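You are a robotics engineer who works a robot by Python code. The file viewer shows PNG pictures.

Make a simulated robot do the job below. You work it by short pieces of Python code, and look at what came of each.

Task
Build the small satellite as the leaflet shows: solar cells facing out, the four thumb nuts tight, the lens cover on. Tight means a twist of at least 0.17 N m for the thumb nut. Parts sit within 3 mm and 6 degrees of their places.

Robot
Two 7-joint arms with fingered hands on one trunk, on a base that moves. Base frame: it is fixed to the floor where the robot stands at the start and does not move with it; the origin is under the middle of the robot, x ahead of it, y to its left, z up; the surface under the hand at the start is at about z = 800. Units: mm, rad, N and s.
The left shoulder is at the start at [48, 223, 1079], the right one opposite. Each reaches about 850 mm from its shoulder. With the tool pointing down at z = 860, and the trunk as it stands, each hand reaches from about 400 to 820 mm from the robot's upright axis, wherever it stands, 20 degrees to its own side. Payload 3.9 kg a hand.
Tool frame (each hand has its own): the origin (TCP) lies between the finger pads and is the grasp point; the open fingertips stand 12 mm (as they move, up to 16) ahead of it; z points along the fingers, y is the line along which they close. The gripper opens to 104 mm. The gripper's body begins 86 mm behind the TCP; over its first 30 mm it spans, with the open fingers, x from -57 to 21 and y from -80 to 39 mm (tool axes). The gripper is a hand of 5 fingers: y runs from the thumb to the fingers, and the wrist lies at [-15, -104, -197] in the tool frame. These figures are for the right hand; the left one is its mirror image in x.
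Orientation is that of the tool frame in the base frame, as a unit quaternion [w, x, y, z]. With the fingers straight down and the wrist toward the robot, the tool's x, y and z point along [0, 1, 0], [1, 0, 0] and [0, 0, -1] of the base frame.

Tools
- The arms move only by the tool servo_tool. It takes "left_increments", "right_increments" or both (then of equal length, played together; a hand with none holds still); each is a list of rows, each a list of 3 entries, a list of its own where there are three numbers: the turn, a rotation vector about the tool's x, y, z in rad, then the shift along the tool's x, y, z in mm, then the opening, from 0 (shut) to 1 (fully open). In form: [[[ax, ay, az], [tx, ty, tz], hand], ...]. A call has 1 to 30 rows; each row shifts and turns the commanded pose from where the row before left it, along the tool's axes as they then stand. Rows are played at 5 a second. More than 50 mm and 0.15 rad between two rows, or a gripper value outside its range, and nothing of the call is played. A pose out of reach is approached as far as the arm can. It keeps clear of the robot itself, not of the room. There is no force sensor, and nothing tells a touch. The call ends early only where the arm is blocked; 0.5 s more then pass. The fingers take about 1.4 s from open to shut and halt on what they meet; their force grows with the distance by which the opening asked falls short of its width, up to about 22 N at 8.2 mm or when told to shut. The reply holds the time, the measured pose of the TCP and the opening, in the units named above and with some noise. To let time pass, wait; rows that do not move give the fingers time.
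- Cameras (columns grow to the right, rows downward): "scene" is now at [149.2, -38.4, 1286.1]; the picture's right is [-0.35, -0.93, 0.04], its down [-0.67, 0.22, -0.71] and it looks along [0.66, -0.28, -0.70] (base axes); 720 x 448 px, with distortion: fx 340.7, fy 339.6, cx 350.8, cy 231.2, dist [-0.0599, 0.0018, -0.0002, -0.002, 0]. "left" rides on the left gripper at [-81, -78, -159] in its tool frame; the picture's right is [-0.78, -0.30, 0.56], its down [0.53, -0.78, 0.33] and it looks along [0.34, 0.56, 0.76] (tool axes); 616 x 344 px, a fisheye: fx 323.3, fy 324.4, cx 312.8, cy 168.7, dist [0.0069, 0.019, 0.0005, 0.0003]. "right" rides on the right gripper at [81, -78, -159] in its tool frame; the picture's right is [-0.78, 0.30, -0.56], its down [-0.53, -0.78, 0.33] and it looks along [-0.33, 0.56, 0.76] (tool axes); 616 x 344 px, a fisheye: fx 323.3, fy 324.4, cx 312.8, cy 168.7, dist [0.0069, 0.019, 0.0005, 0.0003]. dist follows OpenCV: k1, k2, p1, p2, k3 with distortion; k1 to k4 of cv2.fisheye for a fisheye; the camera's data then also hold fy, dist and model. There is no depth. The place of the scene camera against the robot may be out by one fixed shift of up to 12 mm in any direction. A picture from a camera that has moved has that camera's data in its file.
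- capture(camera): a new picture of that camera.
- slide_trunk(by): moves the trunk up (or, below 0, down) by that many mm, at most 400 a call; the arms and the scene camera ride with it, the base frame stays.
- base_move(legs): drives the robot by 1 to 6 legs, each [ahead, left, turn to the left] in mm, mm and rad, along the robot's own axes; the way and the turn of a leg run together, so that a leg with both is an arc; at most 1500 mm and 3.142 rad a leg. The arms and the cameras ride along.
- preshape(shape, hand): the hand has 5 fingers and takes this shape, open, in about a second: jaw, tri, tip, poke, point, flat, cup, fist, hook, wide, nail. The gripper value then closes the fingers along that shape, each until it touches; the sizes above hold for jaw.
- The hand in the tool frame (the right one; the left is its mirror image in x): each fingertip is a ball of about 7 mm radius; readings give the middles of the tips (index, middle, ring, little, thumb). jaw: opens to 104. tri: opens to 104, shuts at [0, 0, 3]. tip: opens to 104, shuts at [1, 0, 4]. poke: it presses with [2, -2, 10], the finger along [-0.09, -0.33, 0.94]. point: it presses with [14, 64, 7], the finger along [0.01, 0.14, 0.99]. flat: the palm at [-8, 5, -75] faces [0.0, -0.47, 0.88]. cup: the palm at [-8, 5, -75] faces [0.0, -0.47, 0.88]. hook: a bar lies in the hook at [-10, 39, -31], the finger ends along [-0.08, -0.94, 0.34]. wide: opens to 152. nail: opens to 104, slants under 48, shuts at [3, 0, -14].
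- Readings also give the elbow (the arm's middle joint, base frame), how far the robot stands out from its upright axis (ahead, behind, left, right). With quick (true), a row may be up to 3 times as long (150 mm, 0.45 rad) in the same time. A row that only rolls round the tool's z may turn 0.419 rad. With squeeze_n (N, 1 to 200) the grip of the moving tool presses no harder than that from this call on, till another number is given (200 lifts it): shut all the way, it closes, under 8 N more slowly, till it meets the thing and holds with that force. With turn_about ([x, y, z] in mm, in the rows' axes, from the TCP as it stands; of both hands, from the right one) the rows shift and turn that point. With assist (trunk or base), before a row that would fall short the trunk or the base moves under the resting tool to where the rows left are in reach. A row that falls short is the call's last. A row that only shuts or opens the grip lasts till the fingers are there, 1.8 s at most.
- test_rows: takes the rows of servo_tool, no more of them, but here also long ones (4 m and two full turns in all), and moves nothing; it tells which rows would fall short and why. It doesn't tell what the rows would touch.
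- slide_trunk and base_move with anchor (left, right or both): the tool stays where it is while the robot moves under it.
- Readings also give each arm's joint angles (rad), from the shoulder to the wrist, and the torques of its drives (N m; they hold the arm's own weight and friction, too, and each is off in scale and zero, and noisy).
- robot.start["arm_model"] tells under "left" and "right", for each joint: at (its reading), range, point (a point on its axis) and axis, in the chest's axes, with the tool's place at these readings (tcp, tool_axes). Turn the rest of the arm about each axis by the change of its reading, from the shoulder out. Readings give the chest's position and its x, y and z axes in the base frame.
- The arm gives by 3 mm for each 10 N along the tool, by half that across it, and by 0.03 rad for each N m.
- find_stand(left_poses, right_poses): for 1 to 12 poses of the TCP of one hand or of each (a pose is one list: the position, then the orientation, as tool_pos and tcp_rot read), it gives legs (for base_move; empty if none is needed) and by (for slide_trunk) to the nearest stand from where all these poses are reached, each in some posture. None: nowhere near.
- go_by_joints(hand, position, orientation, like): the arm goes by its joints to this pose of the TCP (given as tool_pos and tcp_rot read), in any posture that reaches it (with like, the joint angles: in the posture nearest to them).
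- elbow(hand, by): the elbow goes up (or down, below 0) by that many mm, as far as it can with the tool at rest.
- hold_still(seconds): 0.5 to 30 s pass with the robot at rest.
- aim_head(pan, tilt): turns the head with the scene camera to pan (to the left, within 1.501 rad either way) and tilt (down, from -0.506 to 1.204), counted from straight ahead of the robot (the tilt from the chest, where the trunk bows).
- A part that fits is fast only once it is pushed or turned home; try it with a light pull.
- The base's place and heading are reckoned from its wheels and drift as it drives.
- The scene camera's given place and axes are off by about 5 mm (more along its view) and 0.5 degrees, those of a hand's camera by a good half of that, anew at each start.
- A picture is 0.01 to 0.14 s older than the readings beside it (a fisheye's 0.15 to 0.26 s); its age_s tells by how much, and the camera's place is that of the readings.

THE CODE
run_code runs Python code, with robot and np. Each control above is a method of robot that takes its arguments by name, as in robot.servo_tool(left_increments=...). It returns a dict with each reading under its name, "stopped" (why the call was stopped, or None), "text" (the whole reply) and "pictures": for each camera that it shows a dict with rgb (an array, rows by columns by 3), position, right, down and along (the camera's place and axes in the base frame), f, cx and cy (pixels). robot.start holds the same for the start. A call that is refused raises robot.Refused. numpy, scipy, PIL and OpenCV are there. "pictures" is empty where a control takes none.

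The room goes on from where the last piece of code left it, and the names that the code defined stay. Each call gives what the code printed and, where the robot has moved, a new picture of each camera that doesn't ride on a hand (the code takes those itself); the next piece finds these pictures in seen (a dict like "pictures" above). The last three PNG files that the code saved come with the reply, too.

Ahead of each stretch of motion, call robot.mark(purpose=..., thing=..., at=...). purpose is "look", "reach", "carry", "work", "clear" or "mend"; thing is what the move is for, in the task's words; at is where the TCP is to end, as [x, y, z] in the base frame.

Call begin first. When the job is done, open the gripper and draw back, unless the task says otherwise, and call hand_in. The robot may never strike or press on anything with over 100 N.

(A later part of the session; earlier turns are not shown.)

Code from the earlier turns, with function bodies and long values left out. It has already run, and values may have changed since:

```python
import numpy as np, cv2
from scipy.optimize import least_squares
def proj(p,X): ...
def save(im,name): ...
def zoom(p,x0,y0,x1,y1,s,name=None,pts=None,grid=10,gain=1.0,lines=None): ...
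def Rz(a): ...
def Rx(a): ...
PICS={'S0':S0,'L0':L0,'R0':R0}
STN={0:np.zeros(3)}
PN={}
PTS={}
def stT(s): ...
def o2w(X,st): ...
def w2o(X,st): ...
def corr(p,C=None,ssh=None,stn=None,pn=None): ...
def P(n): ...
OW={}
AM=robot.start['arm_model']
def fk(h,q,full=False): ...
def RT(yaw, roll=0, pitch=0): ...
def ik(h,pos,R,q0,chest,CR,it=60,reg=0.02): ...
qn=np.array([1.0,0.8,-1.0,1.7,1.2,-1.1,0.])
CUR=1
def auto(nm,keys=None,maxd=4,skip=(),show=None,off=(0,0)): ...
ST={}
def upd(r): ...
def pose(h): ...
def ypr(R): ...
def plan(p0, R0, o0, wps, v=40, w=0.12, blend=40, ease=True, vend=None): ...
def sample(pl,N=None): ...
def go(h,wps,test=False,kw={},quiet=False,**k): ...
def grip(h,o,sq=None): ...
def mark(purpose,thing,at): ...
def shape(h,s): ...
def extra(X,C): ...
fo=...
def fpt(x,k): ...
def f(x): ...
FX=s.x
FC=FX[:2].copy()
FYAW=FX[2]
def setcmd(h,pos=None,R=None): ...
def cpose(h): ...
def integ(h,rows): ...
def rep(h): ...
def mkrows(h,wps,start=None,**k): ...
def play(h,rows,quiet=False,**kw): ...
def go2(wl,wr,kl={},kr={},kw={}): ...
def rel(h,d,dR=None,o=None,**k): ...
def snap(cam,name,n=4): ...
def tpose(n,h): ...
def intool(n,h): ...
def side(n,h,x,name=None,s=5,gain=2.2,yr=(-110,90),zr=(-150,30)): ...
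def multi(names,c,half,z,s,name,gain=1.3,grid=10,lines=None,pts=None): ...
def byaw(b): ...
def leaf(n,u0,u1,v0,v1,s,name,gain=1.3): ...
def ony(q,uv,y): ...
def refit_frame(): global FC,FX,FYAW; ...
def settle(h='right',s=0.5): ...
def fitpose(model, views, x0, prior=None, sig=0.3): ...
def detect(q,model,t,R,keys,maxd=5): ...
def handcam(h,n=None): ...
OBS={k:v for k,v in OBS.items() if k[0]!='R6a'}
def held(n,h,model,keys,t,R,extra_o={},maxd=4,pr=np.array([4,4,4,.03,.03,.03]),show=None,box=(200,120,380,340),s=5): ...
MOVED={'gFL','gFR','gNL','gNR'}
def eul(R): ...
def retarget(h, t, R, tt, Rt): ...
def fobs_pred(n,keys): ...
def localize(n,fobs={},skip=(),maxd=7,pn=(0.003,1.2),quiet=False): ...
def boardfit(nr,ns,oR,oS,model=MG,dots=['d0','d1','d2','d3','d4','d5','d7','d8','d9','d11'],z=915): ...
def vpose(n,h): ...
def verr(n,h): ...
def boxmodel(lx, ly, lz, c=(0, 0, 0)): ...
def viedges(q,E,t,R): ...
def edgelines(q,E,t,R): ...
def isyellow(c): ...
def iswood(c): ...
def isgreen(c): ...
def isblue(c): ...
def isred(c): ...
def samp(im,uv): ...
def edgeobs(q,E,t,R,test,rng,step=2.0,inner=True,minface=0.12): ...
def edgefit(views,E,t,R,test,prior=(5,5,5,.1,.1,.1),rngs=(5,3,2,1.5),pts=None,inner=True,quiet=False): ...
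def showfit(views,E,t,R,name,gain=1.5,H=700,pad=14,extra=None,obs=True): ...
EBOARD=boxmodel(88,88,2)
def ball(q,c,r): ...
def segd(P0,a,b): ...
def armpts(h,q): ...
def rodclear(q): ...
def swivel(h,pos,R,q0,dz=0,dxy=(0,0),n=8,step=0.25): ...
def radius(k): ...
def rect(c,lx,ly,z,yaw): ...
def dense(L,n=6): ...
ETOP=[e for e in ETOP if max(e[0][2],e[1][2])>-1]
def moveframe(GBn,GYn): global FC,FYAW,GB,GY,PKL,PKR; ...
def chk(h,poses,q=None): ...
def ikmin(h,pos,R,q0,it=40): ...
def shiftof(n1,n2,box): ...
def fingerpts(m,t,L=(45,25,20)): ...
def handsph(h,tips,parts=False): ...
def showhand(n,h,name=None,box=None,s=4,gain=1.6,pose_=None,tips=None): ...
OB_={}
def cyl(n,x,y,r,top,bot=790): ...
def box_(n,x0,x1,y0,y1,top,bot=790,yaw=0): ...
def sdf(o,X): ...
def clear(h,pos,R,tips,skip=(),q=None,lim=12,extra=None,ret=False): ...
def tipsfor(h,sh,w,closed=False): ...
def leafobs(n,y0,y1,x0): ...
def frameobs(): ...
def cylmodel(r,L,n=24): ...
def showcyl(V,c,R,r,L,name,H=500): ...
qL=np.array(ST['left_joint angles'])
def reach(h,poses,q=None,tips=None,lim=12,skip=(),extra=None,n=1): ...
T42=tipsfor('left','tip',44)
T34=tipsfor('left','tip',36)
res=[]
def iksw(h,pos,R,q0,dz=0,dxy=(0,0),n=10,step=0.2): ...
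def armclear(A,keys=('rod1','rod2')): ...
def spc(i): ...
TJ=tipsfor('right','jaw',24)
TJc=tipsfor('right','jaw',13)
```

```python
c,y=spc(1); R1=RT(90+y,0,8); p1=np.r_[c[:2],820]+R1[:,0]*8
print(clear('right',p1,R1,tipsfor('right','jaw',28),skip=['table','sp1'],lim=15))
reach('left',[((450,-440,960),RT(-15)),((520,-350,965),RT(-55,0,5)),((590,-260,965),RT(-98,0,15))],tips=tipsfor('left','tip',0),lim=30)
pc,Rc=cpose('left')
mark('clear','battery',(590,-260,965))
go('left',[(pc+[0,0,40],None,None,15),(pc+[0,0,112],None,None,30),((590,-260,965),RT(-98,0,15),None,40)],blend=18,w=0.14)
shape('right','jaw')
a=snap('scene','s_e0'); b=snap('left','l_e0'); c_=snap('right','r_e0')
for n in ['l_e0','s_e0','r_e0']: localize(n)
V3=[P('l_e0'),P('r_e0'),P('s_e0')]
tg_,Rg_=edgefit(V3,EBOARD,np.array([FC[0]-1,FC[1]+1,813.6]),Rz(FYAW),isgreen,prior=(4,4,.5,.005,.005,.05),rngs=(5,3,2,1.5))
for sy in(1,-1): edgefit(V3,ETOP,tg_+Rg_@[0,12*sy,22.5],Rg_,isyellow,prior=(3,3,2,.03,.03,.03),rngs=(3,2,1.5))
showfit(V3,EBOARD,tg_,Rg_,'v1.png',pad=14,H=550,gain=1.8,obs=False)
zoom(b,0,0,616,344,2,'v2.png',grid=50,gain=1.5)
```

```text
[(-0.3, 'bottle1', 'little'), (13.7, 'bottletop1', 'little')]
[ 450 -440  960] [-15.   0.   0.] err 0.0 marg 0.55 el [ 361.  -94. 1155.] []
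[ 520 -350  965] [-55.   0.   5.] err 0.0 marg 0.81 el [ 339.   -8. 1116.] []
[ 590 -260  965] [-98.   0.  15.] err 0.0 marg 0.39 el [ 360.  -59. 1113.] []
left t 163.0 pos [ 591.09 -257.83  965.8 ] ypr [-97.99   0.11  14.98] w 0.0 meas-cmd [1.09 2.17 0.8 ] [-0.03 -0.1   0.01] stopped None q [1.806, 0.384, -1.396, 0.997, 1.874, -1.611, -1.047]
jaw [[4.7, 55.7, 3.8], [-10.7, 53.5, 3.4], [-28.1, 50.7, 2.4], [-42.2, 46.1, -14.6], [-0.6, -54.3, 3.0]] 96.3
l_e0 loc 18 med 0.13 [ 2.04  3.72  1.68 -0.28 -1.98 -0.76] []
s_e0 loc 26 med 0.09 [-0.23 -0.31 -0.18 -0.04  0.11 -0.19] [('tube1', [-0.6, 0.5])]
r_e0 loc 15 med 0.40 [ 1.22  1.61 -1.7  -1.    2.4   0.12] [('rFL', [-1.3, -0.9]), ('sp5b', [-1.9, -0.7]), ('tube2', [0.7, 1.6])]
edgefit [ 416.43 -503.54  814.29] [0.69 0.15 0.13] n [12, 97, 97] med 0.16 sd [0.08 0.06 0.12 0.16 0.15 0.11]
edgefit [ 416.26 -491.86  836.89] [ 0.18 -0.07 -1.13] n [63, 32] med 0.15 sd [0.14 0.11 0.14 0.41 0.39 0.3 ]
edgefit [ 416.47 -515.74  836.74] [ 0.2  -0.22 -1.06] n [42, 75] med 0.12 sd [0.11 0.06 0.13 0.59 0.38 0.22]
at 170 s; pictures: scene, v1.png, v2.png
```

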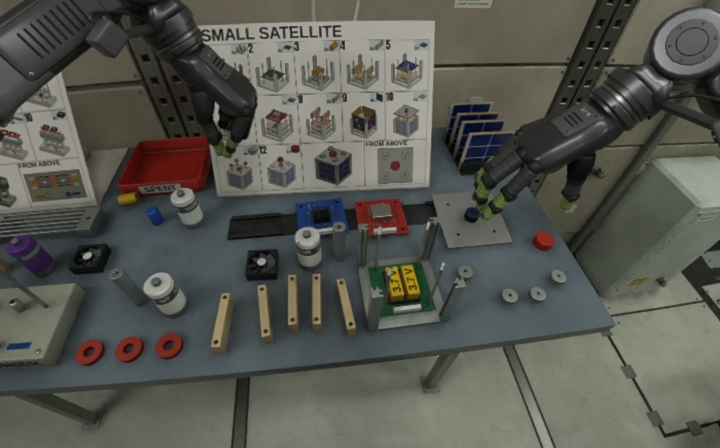

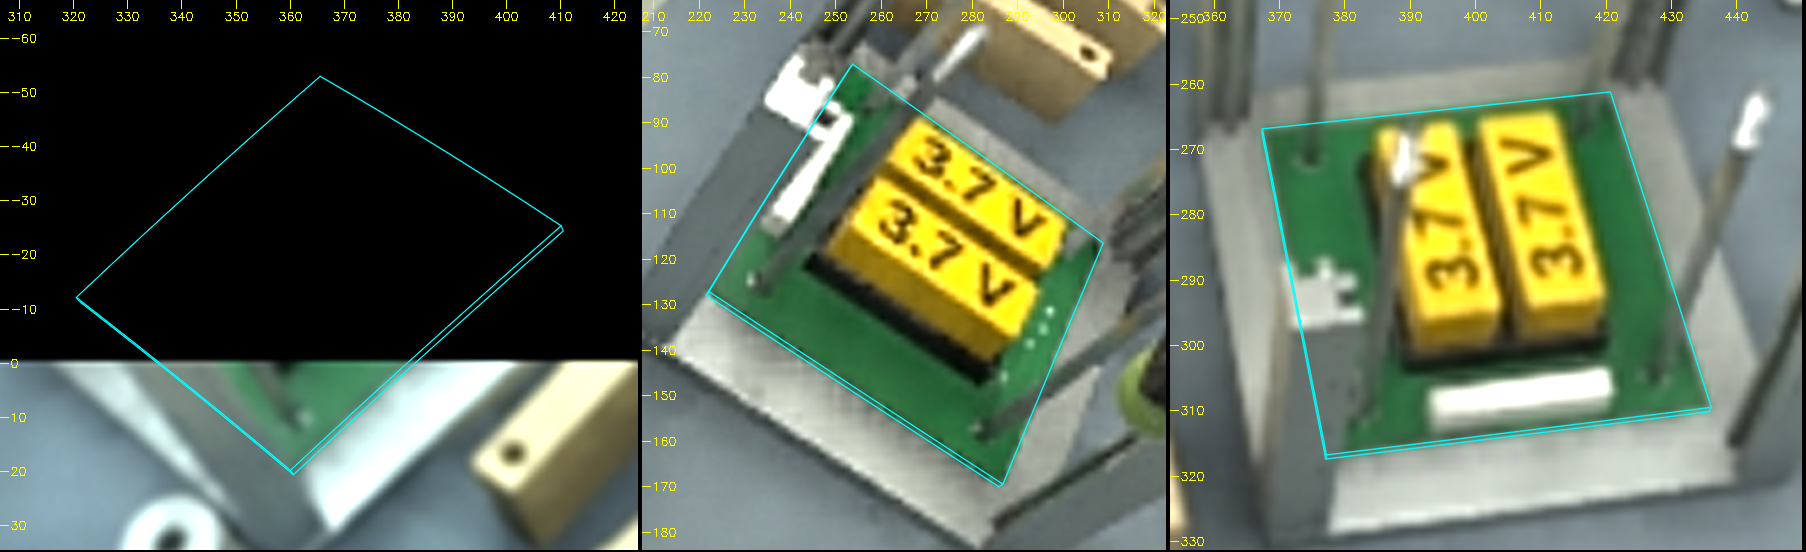

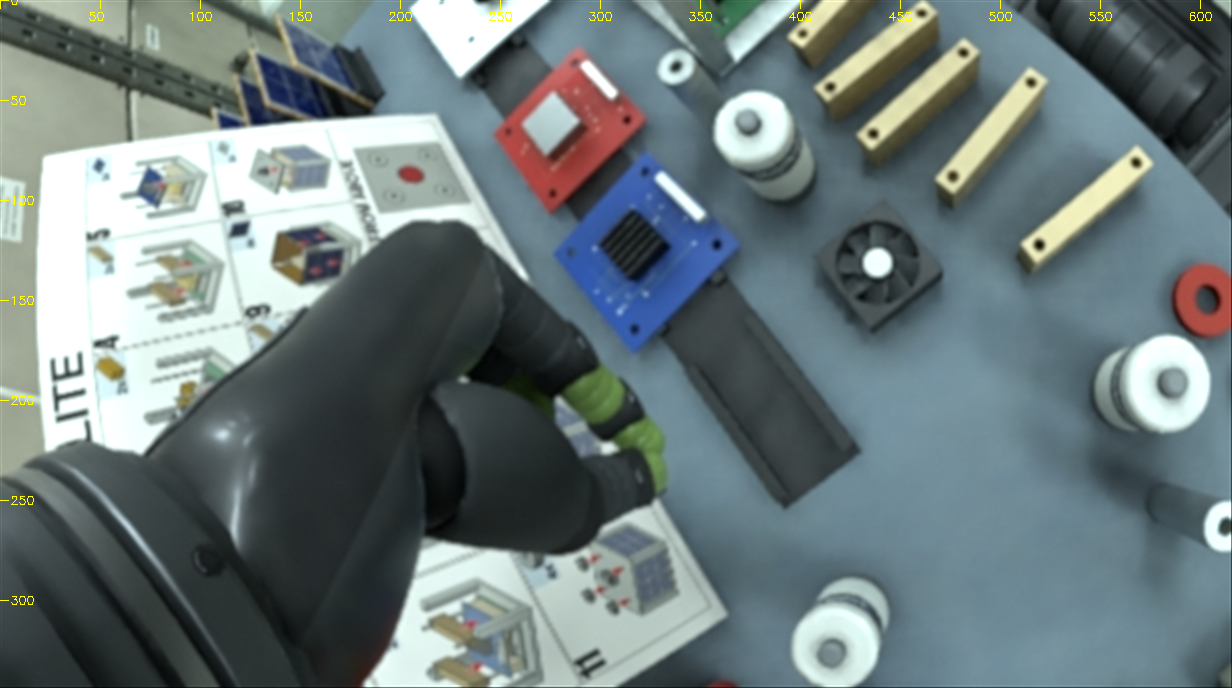

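```python
print(FX, fo if 'fo' in globals() else None)
lib17=r'''
def localize(n,skip=(),maxd=7,pn=(0.003,1.5),quiet=False):
    import io,contextlib
    PN.pop(n,None); bad=set()
    for it,md in enumerate((maxd,2.5,1.2)):
        for k in [k for k in OBS if k[0]==n]: del OBS[k]
        with contextlib.redirect_stdout(io.StringIO()): auto(n,[k for k in PTS if k not in MOVED and k not in skip and k not in bad],maxd=md)
        ks=[k for (a,k) in OBS if a==n]
        if len(ks)==0: print(n,'no features'); return
        X=np.array([PTS[k] for k in ks]); U=np.array([OBS[(n,k)] for k in ks]); w=np.array([OW.get(k,1.) for k in ks])
        for k in ks: del OBS[(n,k)]
        def f(x): return np.r_[((proj(corr(PICS[n],pn=x),X)-U)*w[:,None]/0.25).ravel(),x[:3]/pn[0],x[3:]/pn[1]]
        s=least_squares(f,np.zeros(6),loss='soft_l1',f_scale=2,x_scale=[1e-3]*3+[1]*3)
        s=least_squares(f,s.x,loss='cauchy',f_scale=1.5,x_scale=[1e-3]*3+[1]*3); PN[n]=s.x
        e=proj(P(n),X)-U
        if it==1: bad={k for k,v in zip(ks,e) if np.hypot(*v)>0.75}
    LOC[n]=(X,U,w)
    if not quiet: print(n,'loc',len(X),'med %.2f'%np.median(np.hypot(*e.T)),s.x*[1e3,1e3,1e3,1,1,1],'bad',bad)
LOC={}
def framelines(c,yaw):
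    R=Rz(yaw); c=np.r_[c[:2],0]; L=[]
    for z in (800,804): L.append(dense(rect(c,119.2,119.2,z,yaw)))
    for sx in(-1,1):
        for sy in(-1,1):
            o=c+R@[34*sx,34*sy,0]; L.append(np.linspace(o+[0,0,814],o+[0,0,921.7],8))
            o=c+R@[54.6*sx,54.6*sy,0]; L.append(dense(rect(o,10,10,901.3,yaw),3))
            o=c+R@[59.6*sx,59.6*sy,0]; L.append(np.linspace(o+[0,0,800],o+[0,0,901.3],8))
    return L
def showlines(V,Ls,name,H=800,gain=1.5,pad=8,al=0.6):
    ims=[]
    for q in V:
        L=[proj(q,l) for l in Ls]; A=np.concatenate(L); lo=np.maximum(A.min(0)-pad,0); hi=np.minimum(A.max(0)+pad,q['rgb'].shape[1::-1]); s_=min(H/(hi[1]-lo[1]),950/(hi[0]-lo[0]))
        c=(al*zoom(q,*lo,*hi,s_,gain=gain,lines=L)+(1-al)*zoom(q,*lo,*hi,s_,gain=gain)); ims.append(np.pad(c,((0,H+2-c.shape[0]),(0,4),(0,0))))
    save(np.hstack(ims),name)
'''
exec(lib17); open('lib.py','a').write(lib17)
for n in ['s_e0','r_e0']: localize(n)
showlines([P('r_e0'),P('s_e0')],framelines(np.array([416.4,-503.5]),0.7),'v1.png',H=950)
```

```text
[ 419.9  -506.62   -0.26  808.96  921.67  901.33   59.65] {'R3': {'cFL': (153.5, 205.4), 'cNL': (123.2, 260.8), 'cFR': (206.9, 236.5), 'cNR': (180.8, 291.8), 'tNL': (126.8, 247.8), 'tNR': (210.9, 293.5), 'tFL': (171.5, 170.3), 'tFR': (243.8, 216.5), 'oNL': (80.5, 263.2), 'oNR': (220, 335.2), 'oFL': (157.8, 138.8), 'oFR': (270.8, 210.2)}, 'S2': {'tFL': (381, 217.9), 'tNL': (390.1, 258.6), 'tFR': (428.6, 213.6), 'tNR': (443, 253.1), 'cFL': (375.6, 265.4), 'cFR': (416.3, 261.6), 'cNR': (427.3, 297.7), 'cNL': (383.1, 302.9), 'oNL': (372, 286.3), 'oNR': (464.7, 277.4), 'oFL': (359.6, 216.4)}, 'R0': {'cFL': (211.8, 172.8), 'cFR': (248, 195.5), 'cNR': (230.3, 232.7), 'tNL': (215, 188), 'oNL': (182.5, 198.5), 'oNR': (266.3, 248.3), 'oFL': (225.5, 124.5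)}, 'S0': {'cFL': (497, 242), 'cFR': (524, 233.5), 'cNR': (547.8, 258.5), 'tFL': (519, 197.5), 'tNL': (547.5, 223), 'tNR': (577, 214.5)}, 'R8': {'tNL': (239.5, 256.3), 'tFL': (277.5, 166.3), 'cFL': (223.3, 205.3), 'cFR': (281, 238.2), 'cNR': (257.2, 299.3), 'oNL': (174.7, 277.3), 'oFL': (250.7, 130.5)}}
s_e0 loc 25 med 0.08 [-0.26 -0.32 -0.22 -0.03  0.13 -0.22] bad {'tube1'}
r_e0 loc 12 med 0.30 [ 0.83  0.41 -2.2  -1.38  2.54  0.06] bad {'tube2', 'sp5b', 'rFL'}
at 170 s; pictures: v1.png
```

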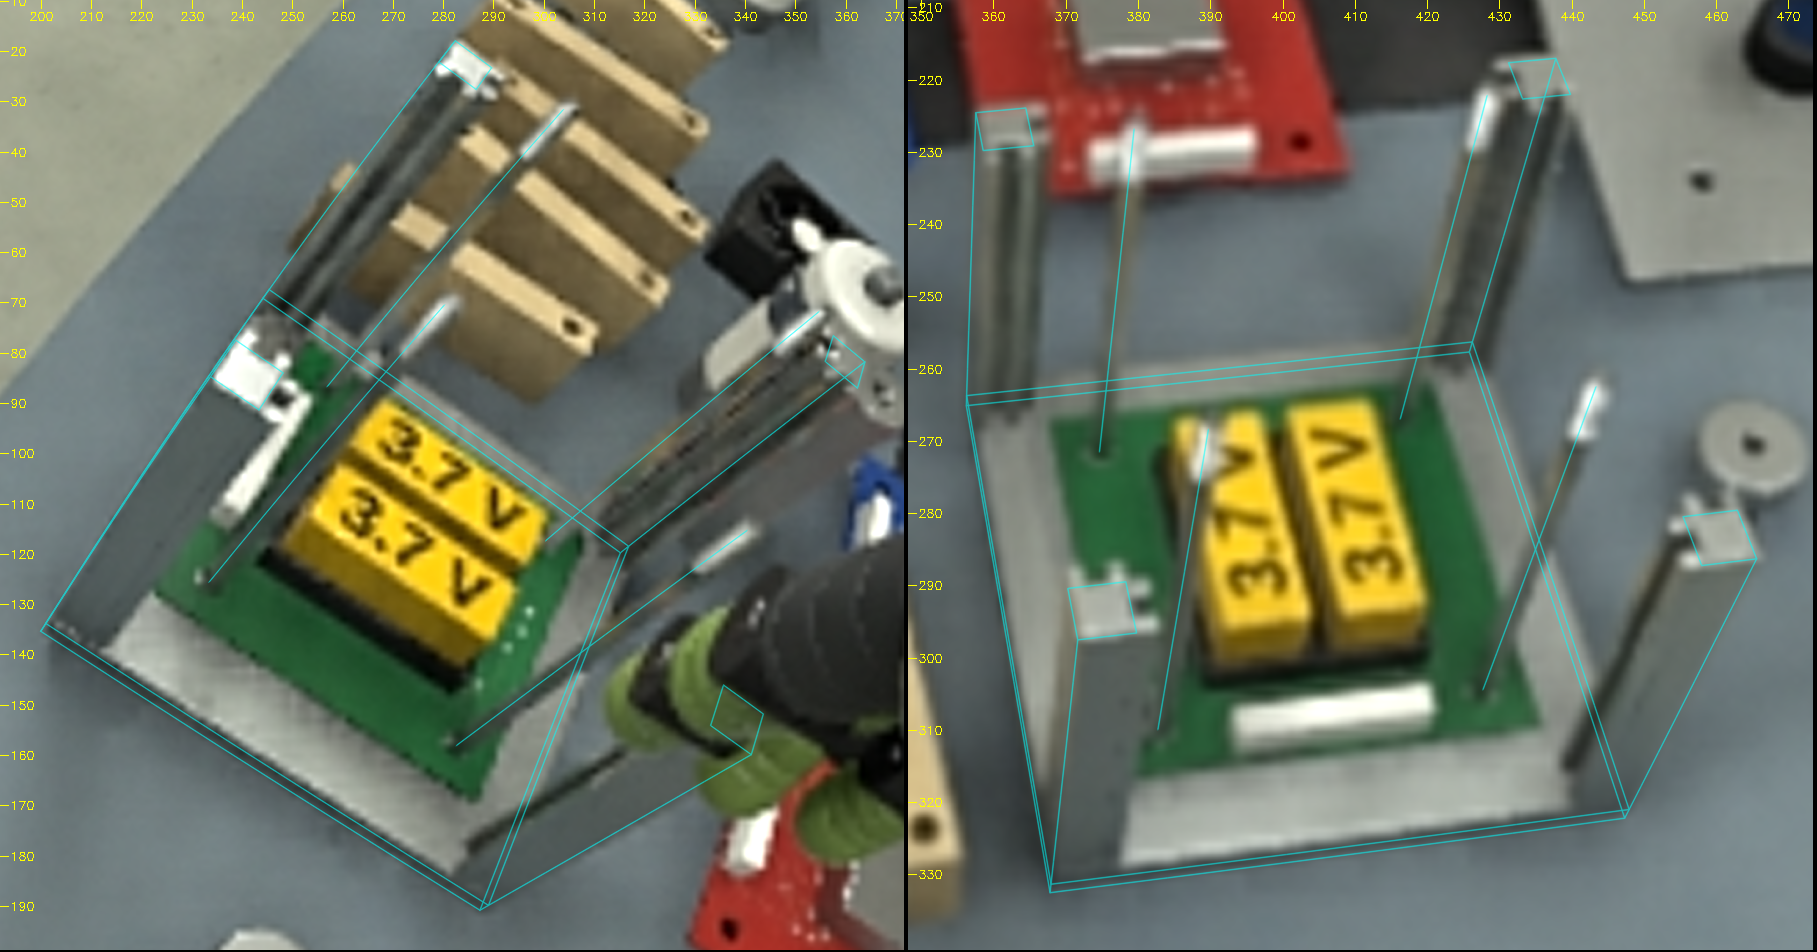

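```python
lib18=r'''
def prof(im,uv,nn,k):
    C=samp(im,uv[:,None]+k[None,:,None]*nn[:,None]); g=np.zeros(C.shape[:2]); g[:,2:-2]=np.linalg.norm(C[:,4:]-C[:,:-4],axis=2); return g
def occl(q,X,spheres):
    if spheres is None: return np.zeros(len(X),bool)
    v=X-q['position']; L=np.linalg.norm(v,axis=1); v=v/L[:,None]; c=spheres[:,:3]-q['position']; t=v@c.T
    d2=(c**2).sum(1)[None]-t**2
    return ((d2<(spheres[:,3][None]+2)**2)&(t<L[:,None]+6)&(t>25)).any(1)
def handsw(n):
    st=PICS[n]['state']; out=[]
    for h in('left','right'):
        t,R=tpose(n,h); S,N=handsph(h,st[h+'_fingertips']); S=S[(N!='cam')|(PICS[n]['cam']!=h)]; out.append(np.c_[S[:,:3]@R.T+t,S[:,3]])
        if PICS[n]['cam']!=h:
            el=o2w(np.array(st[h+'_elbow']),PICS[n]['st']); w=t+R@[15 if h=='left' else -15,-104,-197]; out.append(np.c_[np.linspace(w,el,12),[50]*12])
    return np.vstack(out)
def frameobsv(q,c,yaw,rng,zmin=840,sph=None,ztop=921.7,posts=True):
    im=q['rgb'].astype(np.float32); R=Rz(yaw); t=np.r_[c[:2],0]; O=[]; H,W=im.shape[:2]
    def line(M,dirv,rad=None,wt=1):
        X=M@R.T+t; ok=~occl(q,X,sph); uv=proj(q,X); ok&=(uv[:,0]>6)&(uv[:,0]<W-7)&(uv[:,1]>6)&(uv[:,1]<H-7)
        if not ok.any(): return
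        d=proj(q,X+R@dirv*0.5)-uv; d/=np.linalg.norm(d,axis=1,keepdims=True); nn=np.stack([-d[:,1],d[:,0]],1)
        k=np.arange(-rng-9,rng+9.01,0.25); g=prof(im,uv,nn,k)
        for i in np.where(ok)[0]:
            if rad is not None:
                w=rad[i]*q['f']/np.linalg.norm(X[i]-q['position'])*(1 if q['model']=='fisheye' else 1.15); a,b=np.interp(k-w,k,g[i]),np.interp(k+w,k,g[i]); sc=2*np.sqrt(a*b+1e-6)/2
            else: sc=g[i]
            m=np.abs(k)<=rng; j=np.where(m,sc,0).argmax()
            if sc[j]<6 or sc[j]<max(sc[j-1],sc[j+1]): continue
            ww=np.clip(sc[j-3:j+4]-0.6*sc[j],0,None); O.append((M[i],uv[i]+(ww*k[j-3:j+4]).sum()/ww.sum()*nn[i],nn[i],wt))
    cam=R.T@(q['position']-t)
    for sx in(-1,1):
        for sy in(-1,1):
            z=np.arange(zmin,ztop-3,2.); 
            if len(z): line(np.c_[np.full(len(z),34*sx),np.full(len(z),34*sy),z],np.array([0,0,1.]),np.where(z>908.5,2.35,2.0))
            if posts:
                fx=cam[0]*sx>59.6; fy=cam[1]*sy>59.6; z=np.arange(812,899,5.)
                if fx or fy: line(np.c_[np.full(len(z),59.6*sx),np.full(len(z),59.6*sy),z],np.array([0,0,1.]))
                s_=np.arange(50.5,59,1.5); o=np.ones(len(s_))
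                line(np.c_[s_*sx,o*59.6*sy,o*901.3],np.array([1.,0,0])); line(np.c_[o*59.6*sx,s_*sy,o*901.3],np.array([0,1.,0]))
    return O
def fitframe(names,c=None,yaw=None,rngs=(3,2,1.2),zmin=840,show=None,setit=True,ztop=921.7,hold=None):
    global FC,FYAW
    x=np.r_[FC[:2] if c is None else c[:2],FYAW if yaw is None else yaw]; x0=x.copy(); V=[P(n) for n in names]; SP=[handsw(n) if hold is None else np.vstack([handsw(n),hold]) for n in names]
    for rng in rngs:
        OB=[]
        for q,sp in zip(V,SP):
            o=frameobsv(q,x[:2],x[2],rng if q['model']=='fisheye' else max(1.0,0.6*rng),zmin,sp,ztop)
            if o: OB.append((q,*[np.array(z) for z in zip(*o)]))
        def f(x,OB=OB): return np.concatenate([((proj(q,M@Rz(x[2]).T+[x[0],x[1],0])-U)*N).sum(1)*w/0.3 for q,M,U,N,w in OB]+[(x-x0)/[5,5,3]])
        s=least_squares(f,x,loss='cauchy',f_scale=1.5); x=s.x
    print('frame',x,'n',[len(o[1]) for o in OB],'med %.2f'%(np.median(np.abs(s.fun))*0.3),'each',[np.round(least_squares(f,x,loss='cauchy',f_scale=1.5,kwargs=dict(OB=[o])).x-x,2).tolist() for o in OB])
    if setit: FC=x[:2].copy(); FYAW=float(x[2]); frameobs()
    if show: showlines(V,framelines(x[:2],x[2]),show,H=700)
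    return x
def rodp(nm,z=921.7): return np.r_[FC[:2],z]+Rz(FYAW)@[34 if nm[0]=='F' else -34,34 if nm[1]=='L' else -34,0]
'''
exec(lib18); open('lib.py','a').write(lib18)
fitframe(['r_c9','l_c9','s_c9'],np.array([420,-506]),-0.3,setit=False)
fitframe(['r_e0','s_e0'],np.array([416.4,-503.5]),0.7)
box_('batt',FC[0]-25,FC[0]+25,FC[1]-21,FC[1]+21,836); box_('fbase',FC[0]-60,FC[0]+60,FC[1]-60,FC[1]+60,805)
c,y=spc(1)
for pit,sh in((0,8),(0,12),(-4,10),(4,12)):
    R1=RT(90+y,0,pit); p1=np.r_[c[:2],820]+R1[:,0]*sh
    print(pit,sh,clear('right',p1,R1,tipsfor('right','jaw',24),skip=['table','sp1'],lim=15))
ESP=boxmodel(82,14,28)
localize('l_e0')
for i in range(1,6):
    c,y=spc(i); print(i,c,y); t_,R_=edgefit([P('l_e0'),P('s_e0')],ESP,np.r_[c[:2],828],Rz(y),iswood,prior=(3,3,1,.005,.005,.03),rngs=(3,2,1.5))
    if i==2: showfit([P('l_e0'),P('s_e0')],ESP,t_,R_,'v1.png',gain=1.2)
```

```text
frame [ 420.2  -506.14   -0.3 ] n [200, 179, 132] med 0.24 each [[0.16, -0.19, -0.2], [-0.09, 0.04, -0.02], [-0.63, 0.2, 0.26]]
frame [ 417.   -504.26    0.56] n [234, 231] med 0.27 each [[0.02, 0.06, -0.0], [-0.38, 0.17, 0.06]]
0 8 [(7.6, 'bottle1', 'little')]
0 12 [(7.4, 'bottle1', 'little')]
-4 10 [(10.9, 'bottle1', 'little')]
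4 12 [(4.1, 'bottle1', 'little')]
l_e0 loc 18 med 0.13 [ 2.19  3.62  1.67 -0.31 -2.03 -0.73] bad set()
1 [ 387.35 -240.54  828.15] -3.4608131572741745
edgefit [ 389.74 -238.14  823.62] [-3.42  0.95  0.01] n [3, 159] med 0.20 sd [0.16 0.13 0.33 0.23 0.11 0.11]
2 [ 395.73 -299.72  828.14] 6.765940562466658
edgefit [ 396.13 -300.83  827.86] [ 7.06  4.81 -0.57] n [78] med 0.13 sd [0.23 0.11 0.36 0.63 0.09 0.16]
3 [ 408.95 -340.36  828.16] -0.16462779600441585
edgefit [ 408.31 -341.36  829.52] [ 0.19 -0.06  0.01] n [11, 69] med 0.15 sd [0.24 0.07 0.33 0.13 0.09 0.15]
4 [ 406.12 -375.04  828.15] -2.810394354294014
edgefit [ 402.27 -372.85  836.22] [-2.89  0.08  0.  ] n [37, 73] med 0.19 sd [0.2  0.11 0.23 0.15 0.09 0.15]
5 [ 393.25 -416.45  828.16] 5.142915160853902
edgefit [ 390.94 -415.14  833.18] [ 4.94 -1.34  0.12] n [22, 74] med 0.19 sd [0.25 0.09 0.56 0.63 0.09 0.15]
at 170 s; pictures: v1.png
```

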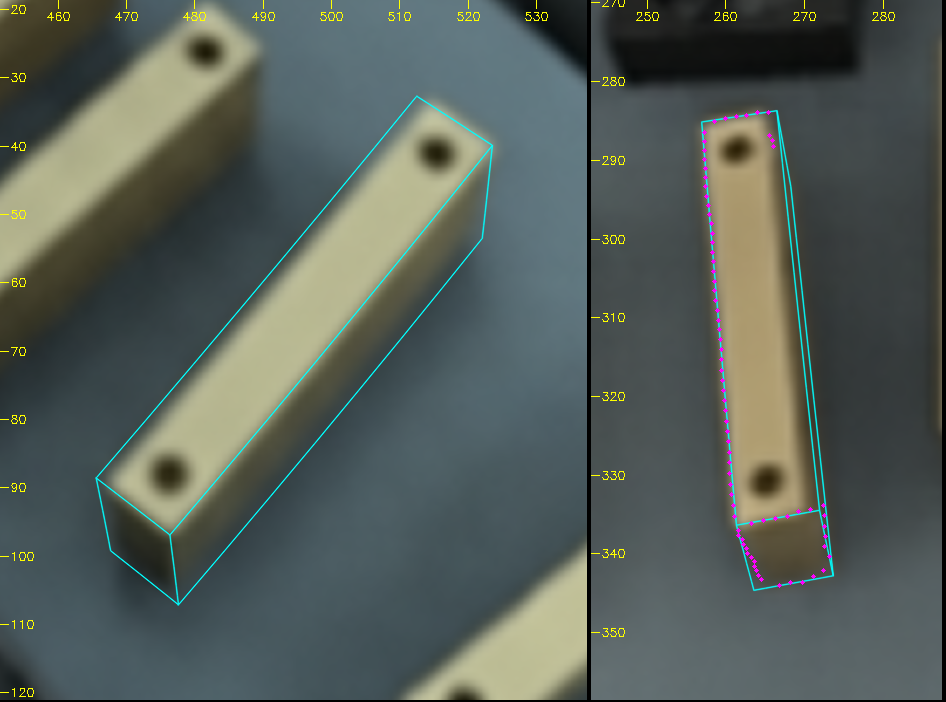

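```python
def iswood(c): return (c[...,0]>1.13*c[...,2])&(c[...,0]>0.9*c[...,1])&(c[...,0]<1.6*c[...,1])&(c[...,0]>14)
open('lib.py','a').write("\ndef iswood(c): return (c[...,0]>1.13*c[...,2])&(c[...,0]>0.9*c[...,1])&(c[...,0]<1.6*c[...,1])&(c[...,0]>14)\n")
V=[P('l_e0'),P('s_e0')]
c,y=spc(2)
for dims in [(82,12,28),(82,11,28),(82,13,28),(81,12,28),(83,12,28),(82,12,27),(82,12,29)]:
    E=boxmodel(*dims); print(dims,end=' '); t_,R_=edgefit(V,E,np.r_[c[:2],828],Rz(y),iswood,prior=(3,3,1,.005,.005,.03),rngs=(3,2,1.5))
ESP=boxmodel(82,12,28); t_,R_=edgefit(V,ESP,np.r_[c[:2],828],Rz(y),iswood,prior=(3,3,1,.005,.005,.03),rngs=(3,2,1.5))
showfit(V,ESP,t_,R_,'v1.png',gain=1.2,H=900)
```

```text
(82, 12, 28) edgefit [ 395.81 -299.75  828.16] [ 6.94 -0.05 -0.  ] n [135, 85] med 0.12 sd [0.09 0.04 0.13 0.09 0.09 0.07]
(82, 11, 28) edgefit [ 395.77 -299.37  828.13] [ 6.96 -0.05 -0.01] n [135, 85] med 0.18 sd [0.08 0.04 0.14 0.1  0.09 0.08]
(82, 13, 28) edgefit [ 395.92 -300.09  827.81] [ 6.99 -0.12  0.  ] n [135, 95] med 0.21 sd [0.09 0.05 0.14 0.16 0.09 0.09]
(81, 12, 28) edgefit [ 395.5  -299.78  828.24] [ 6.91 -0.05 -0.02] n [134, 84] med 0.14 sd [0.12 0.04 0.15 0.09 0.1  0.08]
(83, 12, 28) edgefit [ 395.94 -299.74  828.09] [ 6.99 -0.06 -0.02] n [134, 85] med 0.16 sd [0.13 0.04 0.15 0.09 0.09 0.07]
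(82, 12, 27) edgefit [ 395.78 -299.76  828.05] [ 6.93  0.03 -0.  ] n [136, 84] med 0.12 sd [0.09 0.04 0.13 0.09 0.09 0.07]
(82, 12, 29) edgefit [ 395.83 -299.74  828.23] [ 6.93 -0.38  0.04] n [135, 89] med 0.15 sd [0.1  0.04 0.14 0.16 0.09 0.07]
edgefit [ 395.81 -299.75  828.16] [ 6.94 -0.05 -0.  ] n [135, 85] med 0.12 sd [0.09 0.04 0.13 0.09 0.09 0.07]
at 170 s; pictures: v1.png
```

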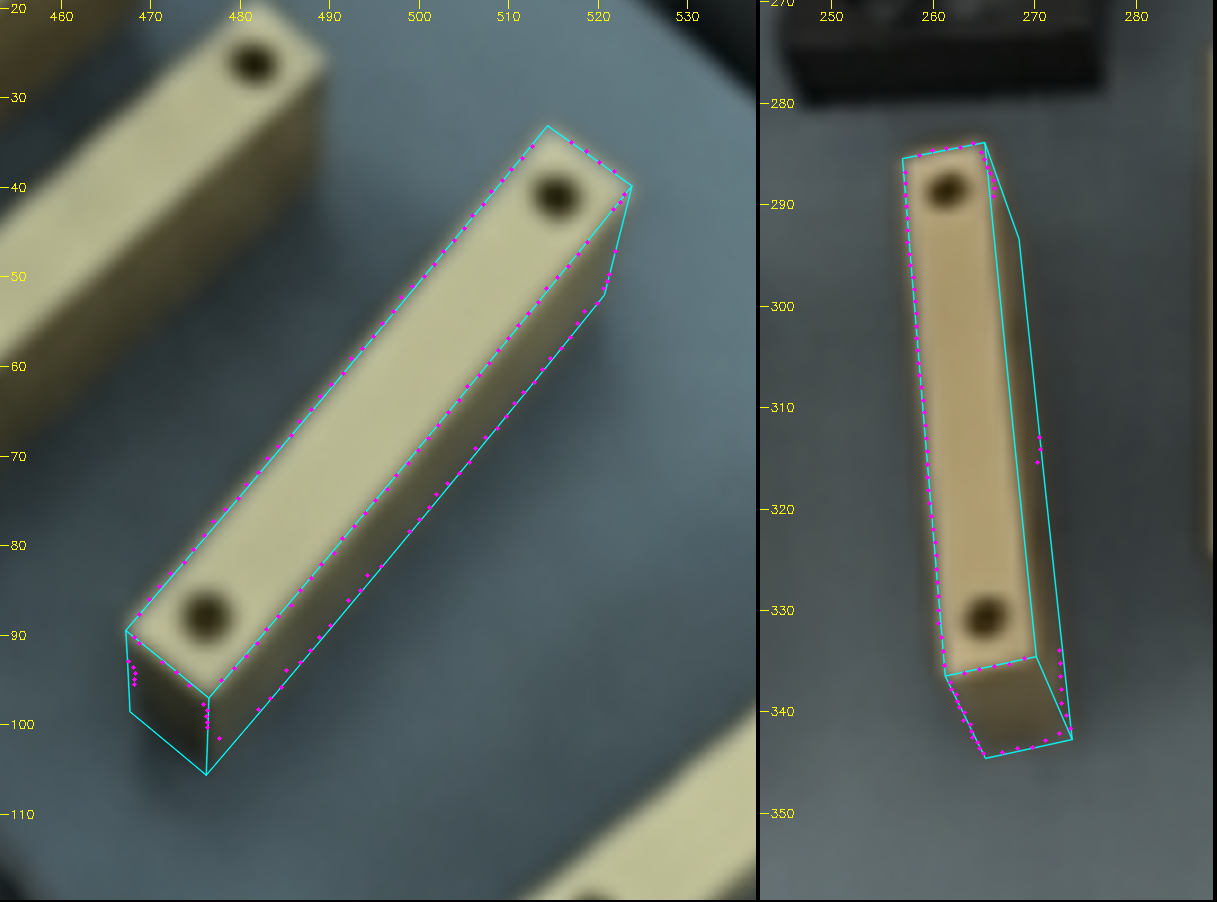

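```python
for i in range(1,7):
    c,y=spc(i); box_('sp%d'%i,c[0]-41,c[0]+41,c[1]-6,c[1]+6,828,yaw=y)
c,y=spc(1); R1=RT(90+y,0,0); p1=np.r_[c[:2],820]+R1[:,0]*8
wps=[((400,-480,965),RT(90),0.5,45),(p1+[0,-25,125],R1,0.26,45),(p1+[0,0,80],R1,0.25,30),(p1+[0,0,28],R1,0.25,25)]
go('right',wps,test=True,blend=35)
MOVED|={'sp1a','sp1b'}
mark('reach','spacer',p1)
go('right',wps,blend=35)
settle('right')
print(ST['right_fingertips'])
a=snap('scene','s_e1'); c_=snap('right','r_e1')
localize('r_e1'); localize('s_e1'); eR=verr('r_e1','right')
q=handcam('right','r_e1'); pc,Rc=cpose('right')
tt,Rt=edgefit([q],ESP,Rc.T@(np.r_[c[:2],828.1]-pc-eR),Rc.T@Rz(y),iswood,prior=(3,3,1,.005,.005,.01),rngs=(4,3,2,1.5))
zoom(c_,0,0,616,344,2,'v1.png',grid=50,gain=1.5)
showfit([q],ESP,tt,Rt,'v2.png',gain=1.3)
```

```text
15 every row is in reach
right fingertips at the last pose, as now bent (base frame): [[377.0, -180.0, 846.0], [394.0, -180.0, 846.0], [411.0, -181.0, 849.0], [426.0, -184.0, 868.0], [376.0, -297.0, 846.0]]
right t 175.9 pos [ 380.19 -240.54  849.  ] ypr [86.57 -0.    0.11] w 27.9 meas-cmd [ 0.83 -0.49  1.  ] [-0.11  0.    0.03] stopped None q [1.625, 0.188, -1.59, 1.782, 1.421, -0.913, 0.108]
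right t 176.4 pos [ 380.29 -240.54  849.2 ] ypr [86.57 -0.    0.11] w 27.9 meas-cmd [ 0.93 -0.49  1.2 ] [-0.11  0.    0.03] stopped None q [1.625, 0.188, -1.59, 1.782, 1.421, -0.913, 0.108]
[[5.9, 19.6, 2.9], [-10.8, 19.5, 3.7], [-28.0, 20.7, 0.7], [-42.7, 23.3, -11.7], [-0.3, -21.0, 3.4]]
r_e1 loc 3 med 0.15 [ 0.6   0.29 -4.75 -1.13  1.38 -0.59] bad set()
s_e1 loc 17 med 0.08 [ 0.1   0.04  0.12  0.14 -0.05 -0.07] bad {'fan1'}
vision [ 378.01 -238.8   848.89] [86.19  0.1  -0.  ] vis-cmd [-1.35  1.26  0.89] [ 0.01  0.1  -0.35]
edgefit [-10.44   0.37  23.34] [   0.03   -0.09 -180.  ] n [107] med 0.17 sd [0.2  0.35 0.78 0.14 0.09 0.1 ]
at 176 s; pictures: scene, v1.png, v2.png
```

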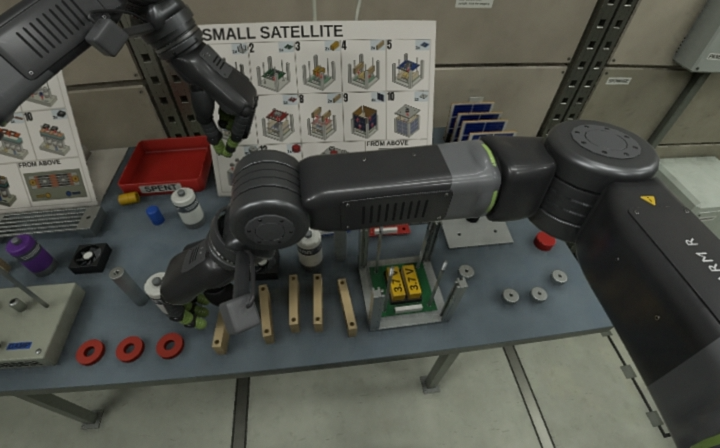

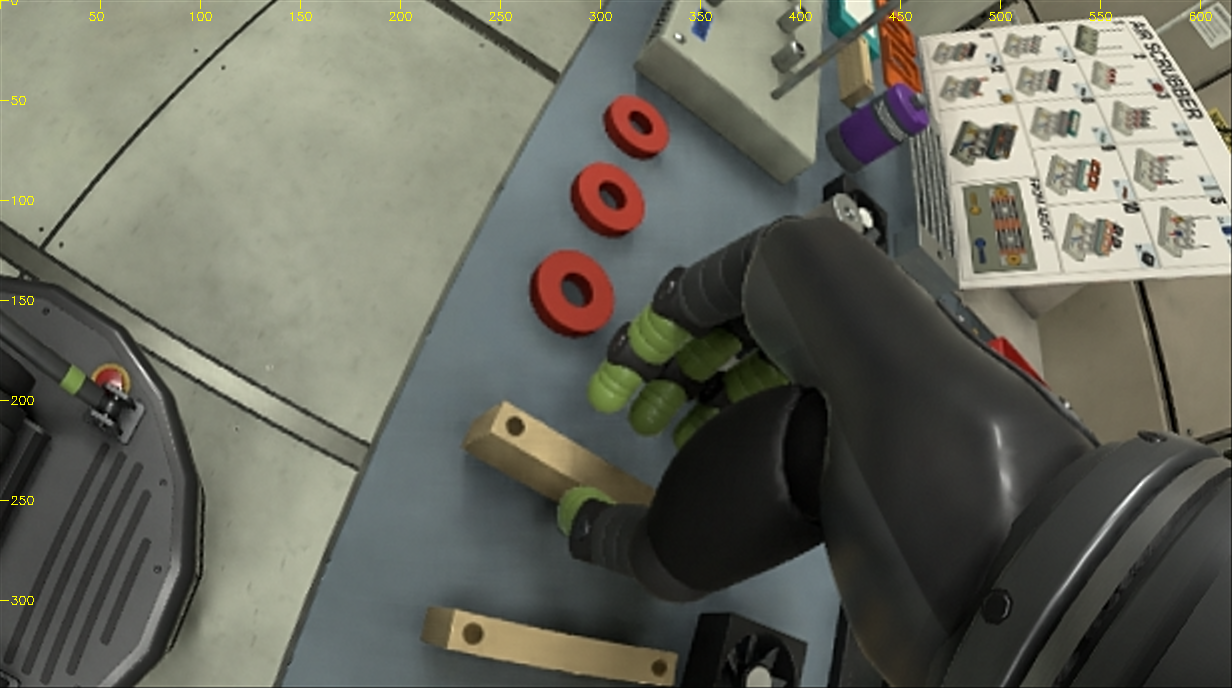

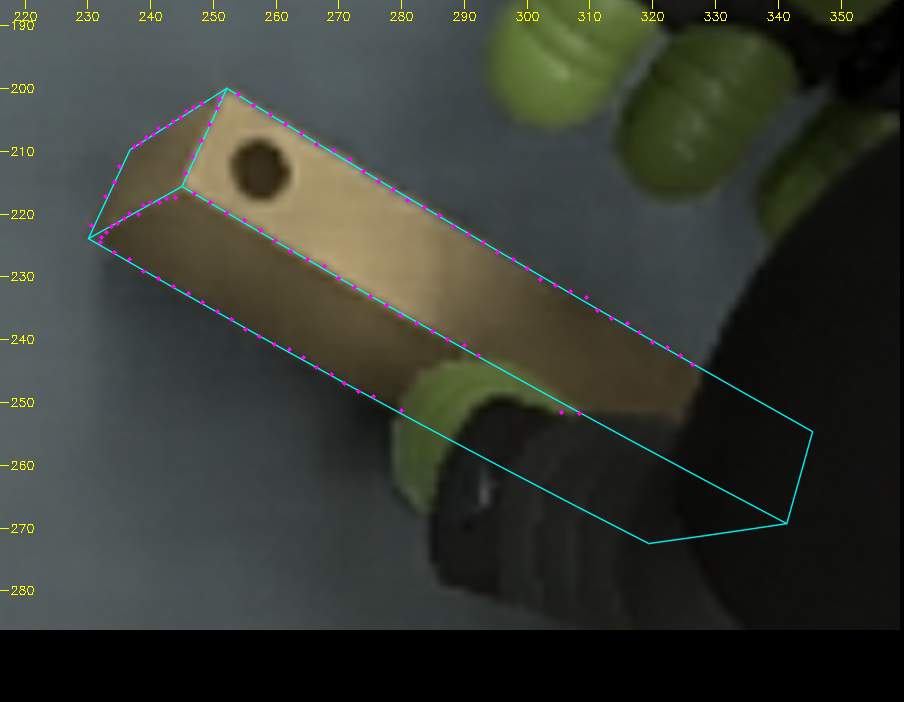

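```python
go('right',[(p1+[0.6,-1.0,-0.8],R1,0.24,10)])
grip('right',0.03,8)
c_=snap('right','r_e2')
mark('carry','spacer',np.r_[(rodp('FR')+rodp('NR'))[:2]/2,855])
rel('right',(0,0,16),v=8)
settle('right'); print(ST['right_fingertips'])
c2=snap('right','r_e3'); a=snap('scene','s_e3'); b=snap('left','l_e3')
q=handcam('right','r_e3')
tt,Rt=edgefit([q],ESP,np.array([-9,0,-8.]),Rt,iswood,prior=(3,2,1,.05,.05,.05),rngs=(5,3,2,1.5))
showfit([q],ESP,tt,Rt,'v2.png',gain=1.5)
save(np.hstack([zoom(c_,210,130,390,290,4,gain=1.7),zoom(c2,210,130,390,290,4,gain=1.7)]),'v1.png')
```

```text
right t 177.9 pos [ 379.29 -241.24  820.  ] ypr [86.57 -0.    0.11] w 26.4 meas-cmd [-0.67 -0.19  0.8 ] [-0.11  0.    0.03] stopped None q [1.574, 0.188, -1.623, 1.77, 1.365, -0.88, 0.103]
right t 179.2 pos [ 379.29 -241.44  819.9 ] ypr [86.57 -0.    0.11] w 10.0 meas-cmd [-0.67 -0.39  0.7 ] [-0.11  0.    0.03] stopped None q [1.574, 0.188, -1.623, 1.772, 1.365, -0.88, 0.103]
[[6.2, 12.7, 3.8], [-11.0, 10.5, 3.8], [-27.7, 7.2, 0.9], [-42.4, 9.2, -12.4], [1.7, -11.4, 2.4]]
right t 180.5 pos [ 379.59 -240.44  835.6 ] ypr [86.57 -0.    0.11] w 7.9 meas-cmd [-0.37  0.61  0.4 ] [-0.11  0.    0.03] stopped None q [1.597, 0.19, -1.6, 1.778, 1.393, -0.902, 0.103]
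right t 181.0 pos [ 380.19 -241.04  837.1 ] ypr [86.57 -0.    0.11] w 7.9 meas-cmd [0.23 0.01 1.9 ] [-0.11  0.    0.03] stopped None q [1.597, 0.19, -1.599, 1.78, 1.393, -0.904, 0.105]
[[5.2, 11.7, 3.4], [-11.1, 9.1, 3.3], [-27.2, 5.9, -0.7], [-43.3, 8.4, -12.2], [1.7, -11.4, 2.4]]
edgefit [-10.28  -2.3   -5.82] [ 11.83  -0.13 179.25] n [78] med 0.12 sd [0.25 0.44 0.77 0.23 0.23 0.2 ]
at 181 s; pictures: scene, v2.png, v1.png
```

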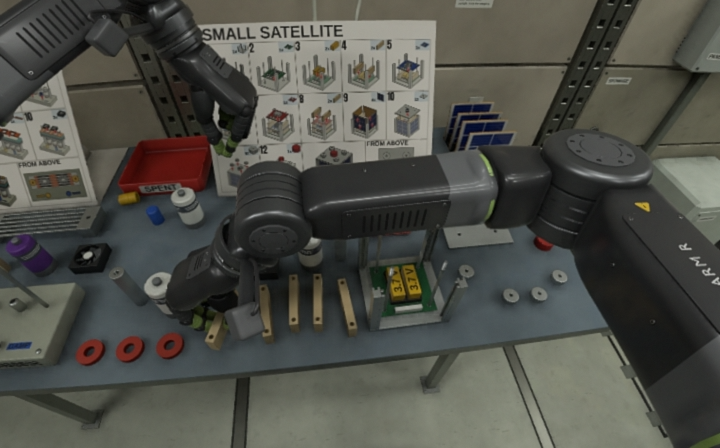

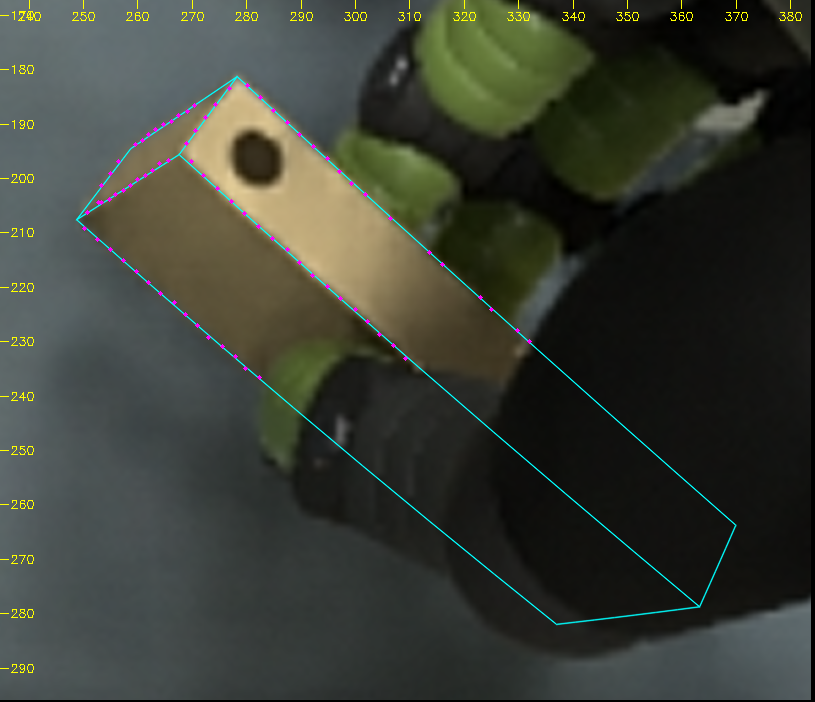

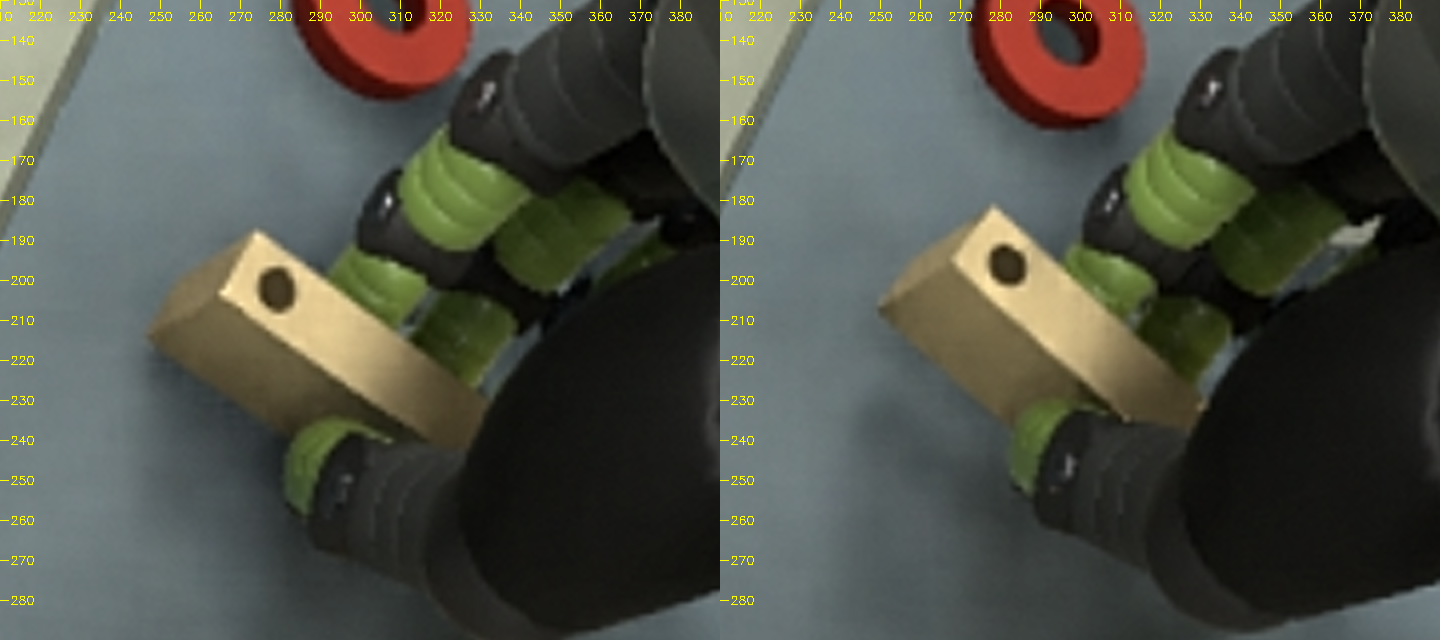

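```python
def holdpose(tt,Rt,tw,Rw):
    R=Rw@Rt.T; return np.array(tw,float)-R@tt,R
def sptarget(side,top):
    return np.r_[(rodp('F'+side)+rodp('N'+side))[:2]/2,top],Rz(FYAW)
tt=np.array([-9.5,-3.6,-7.6])
pc,Rc=cpose('right'); print(eul(Rc@Rt))
del OB_['sp1']
for top in (955,880,859):
    p_,R_=holdpose(tt,Rt,*sptarget('R',top)); print(p_,ypr(R_),clear('right',p_,R_,ST['right_fingertips'],lim=10),clear('right',p_,R_,tipsfor('right','jaw',22),lim=10))
p_,R_=holdpose(tt,Rt,*sptarget('R',957)); p_=p_-[-1.2,0.5,0.3]
wps=[(pc+[0,-8,95],None,None,25),(np.r_[400,-400,962],Rz(-5)@R_,None,40),(p_+[0,0,8],R_,None,30),(p_,R_,None,10)]
go('right',wps,blend=40)
settle('right'); print(ST['right_fingertips'])
c2=snap('right','r_e4'); a=snap('scene','s_e4')
zoom(c2,0,0,616,344,2,'v1.png',grid=50,gain=1.5)
zoom(a,340,130,520,340,5,'v2.png',gain=1.5)
```

```text
[-15.3    0.13  -0.75]
[ 407.18 -536.8   947.53] [102.4    0.76  -0.03] [] []
[ 407.18 -536.8   872.53] [102.4    0.76  -0.03] [(9.7, 'rodFR', 'littletip')] [(4.1, 'rodFL', 'little')]
[ 407.18 -536.8   851.53] [102.4    0.76  -0.03] [(5.1, 'batt', 'middletip'), (9.7, 'rodFR', 'littletip')] [(4.1, 'rodFL', 'little'), (4.4, 'batt', 'middletip')]
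right t 184.9 pos [ 409.   -539.74  949.8 ] ypr [102.29   0.8   -0.09] w 9.3 meas-cmd [ 0.62 -2.44  0.57] [ 0.05  0.05 -0.11] stopped None q [1.627, 0.939, -1.246, 1.881, 2.089, -1.4, -0.819]
right t 185.4 pos [ 406.8  -536.34  948.3 ] ypr [102.18   0.8   -0.09] w 9.3 meas-cmd [-1.58  0.96 -0.93] [ 0.05  0.05 -0.22] stopped None q [1.627, 0.939, -1.246, 1.885, 2.087, -1.398, -0.817]
[[5.2, 11.7, 3.4], [-11.1, 9.1, 3.3], [-28.1, 6.9, -0.6], [-43.3, 8.4, -12.2], [-0.5, -11.5, 2.3]]
at 185 s; pictures: scene, v1.png, v2.png
```

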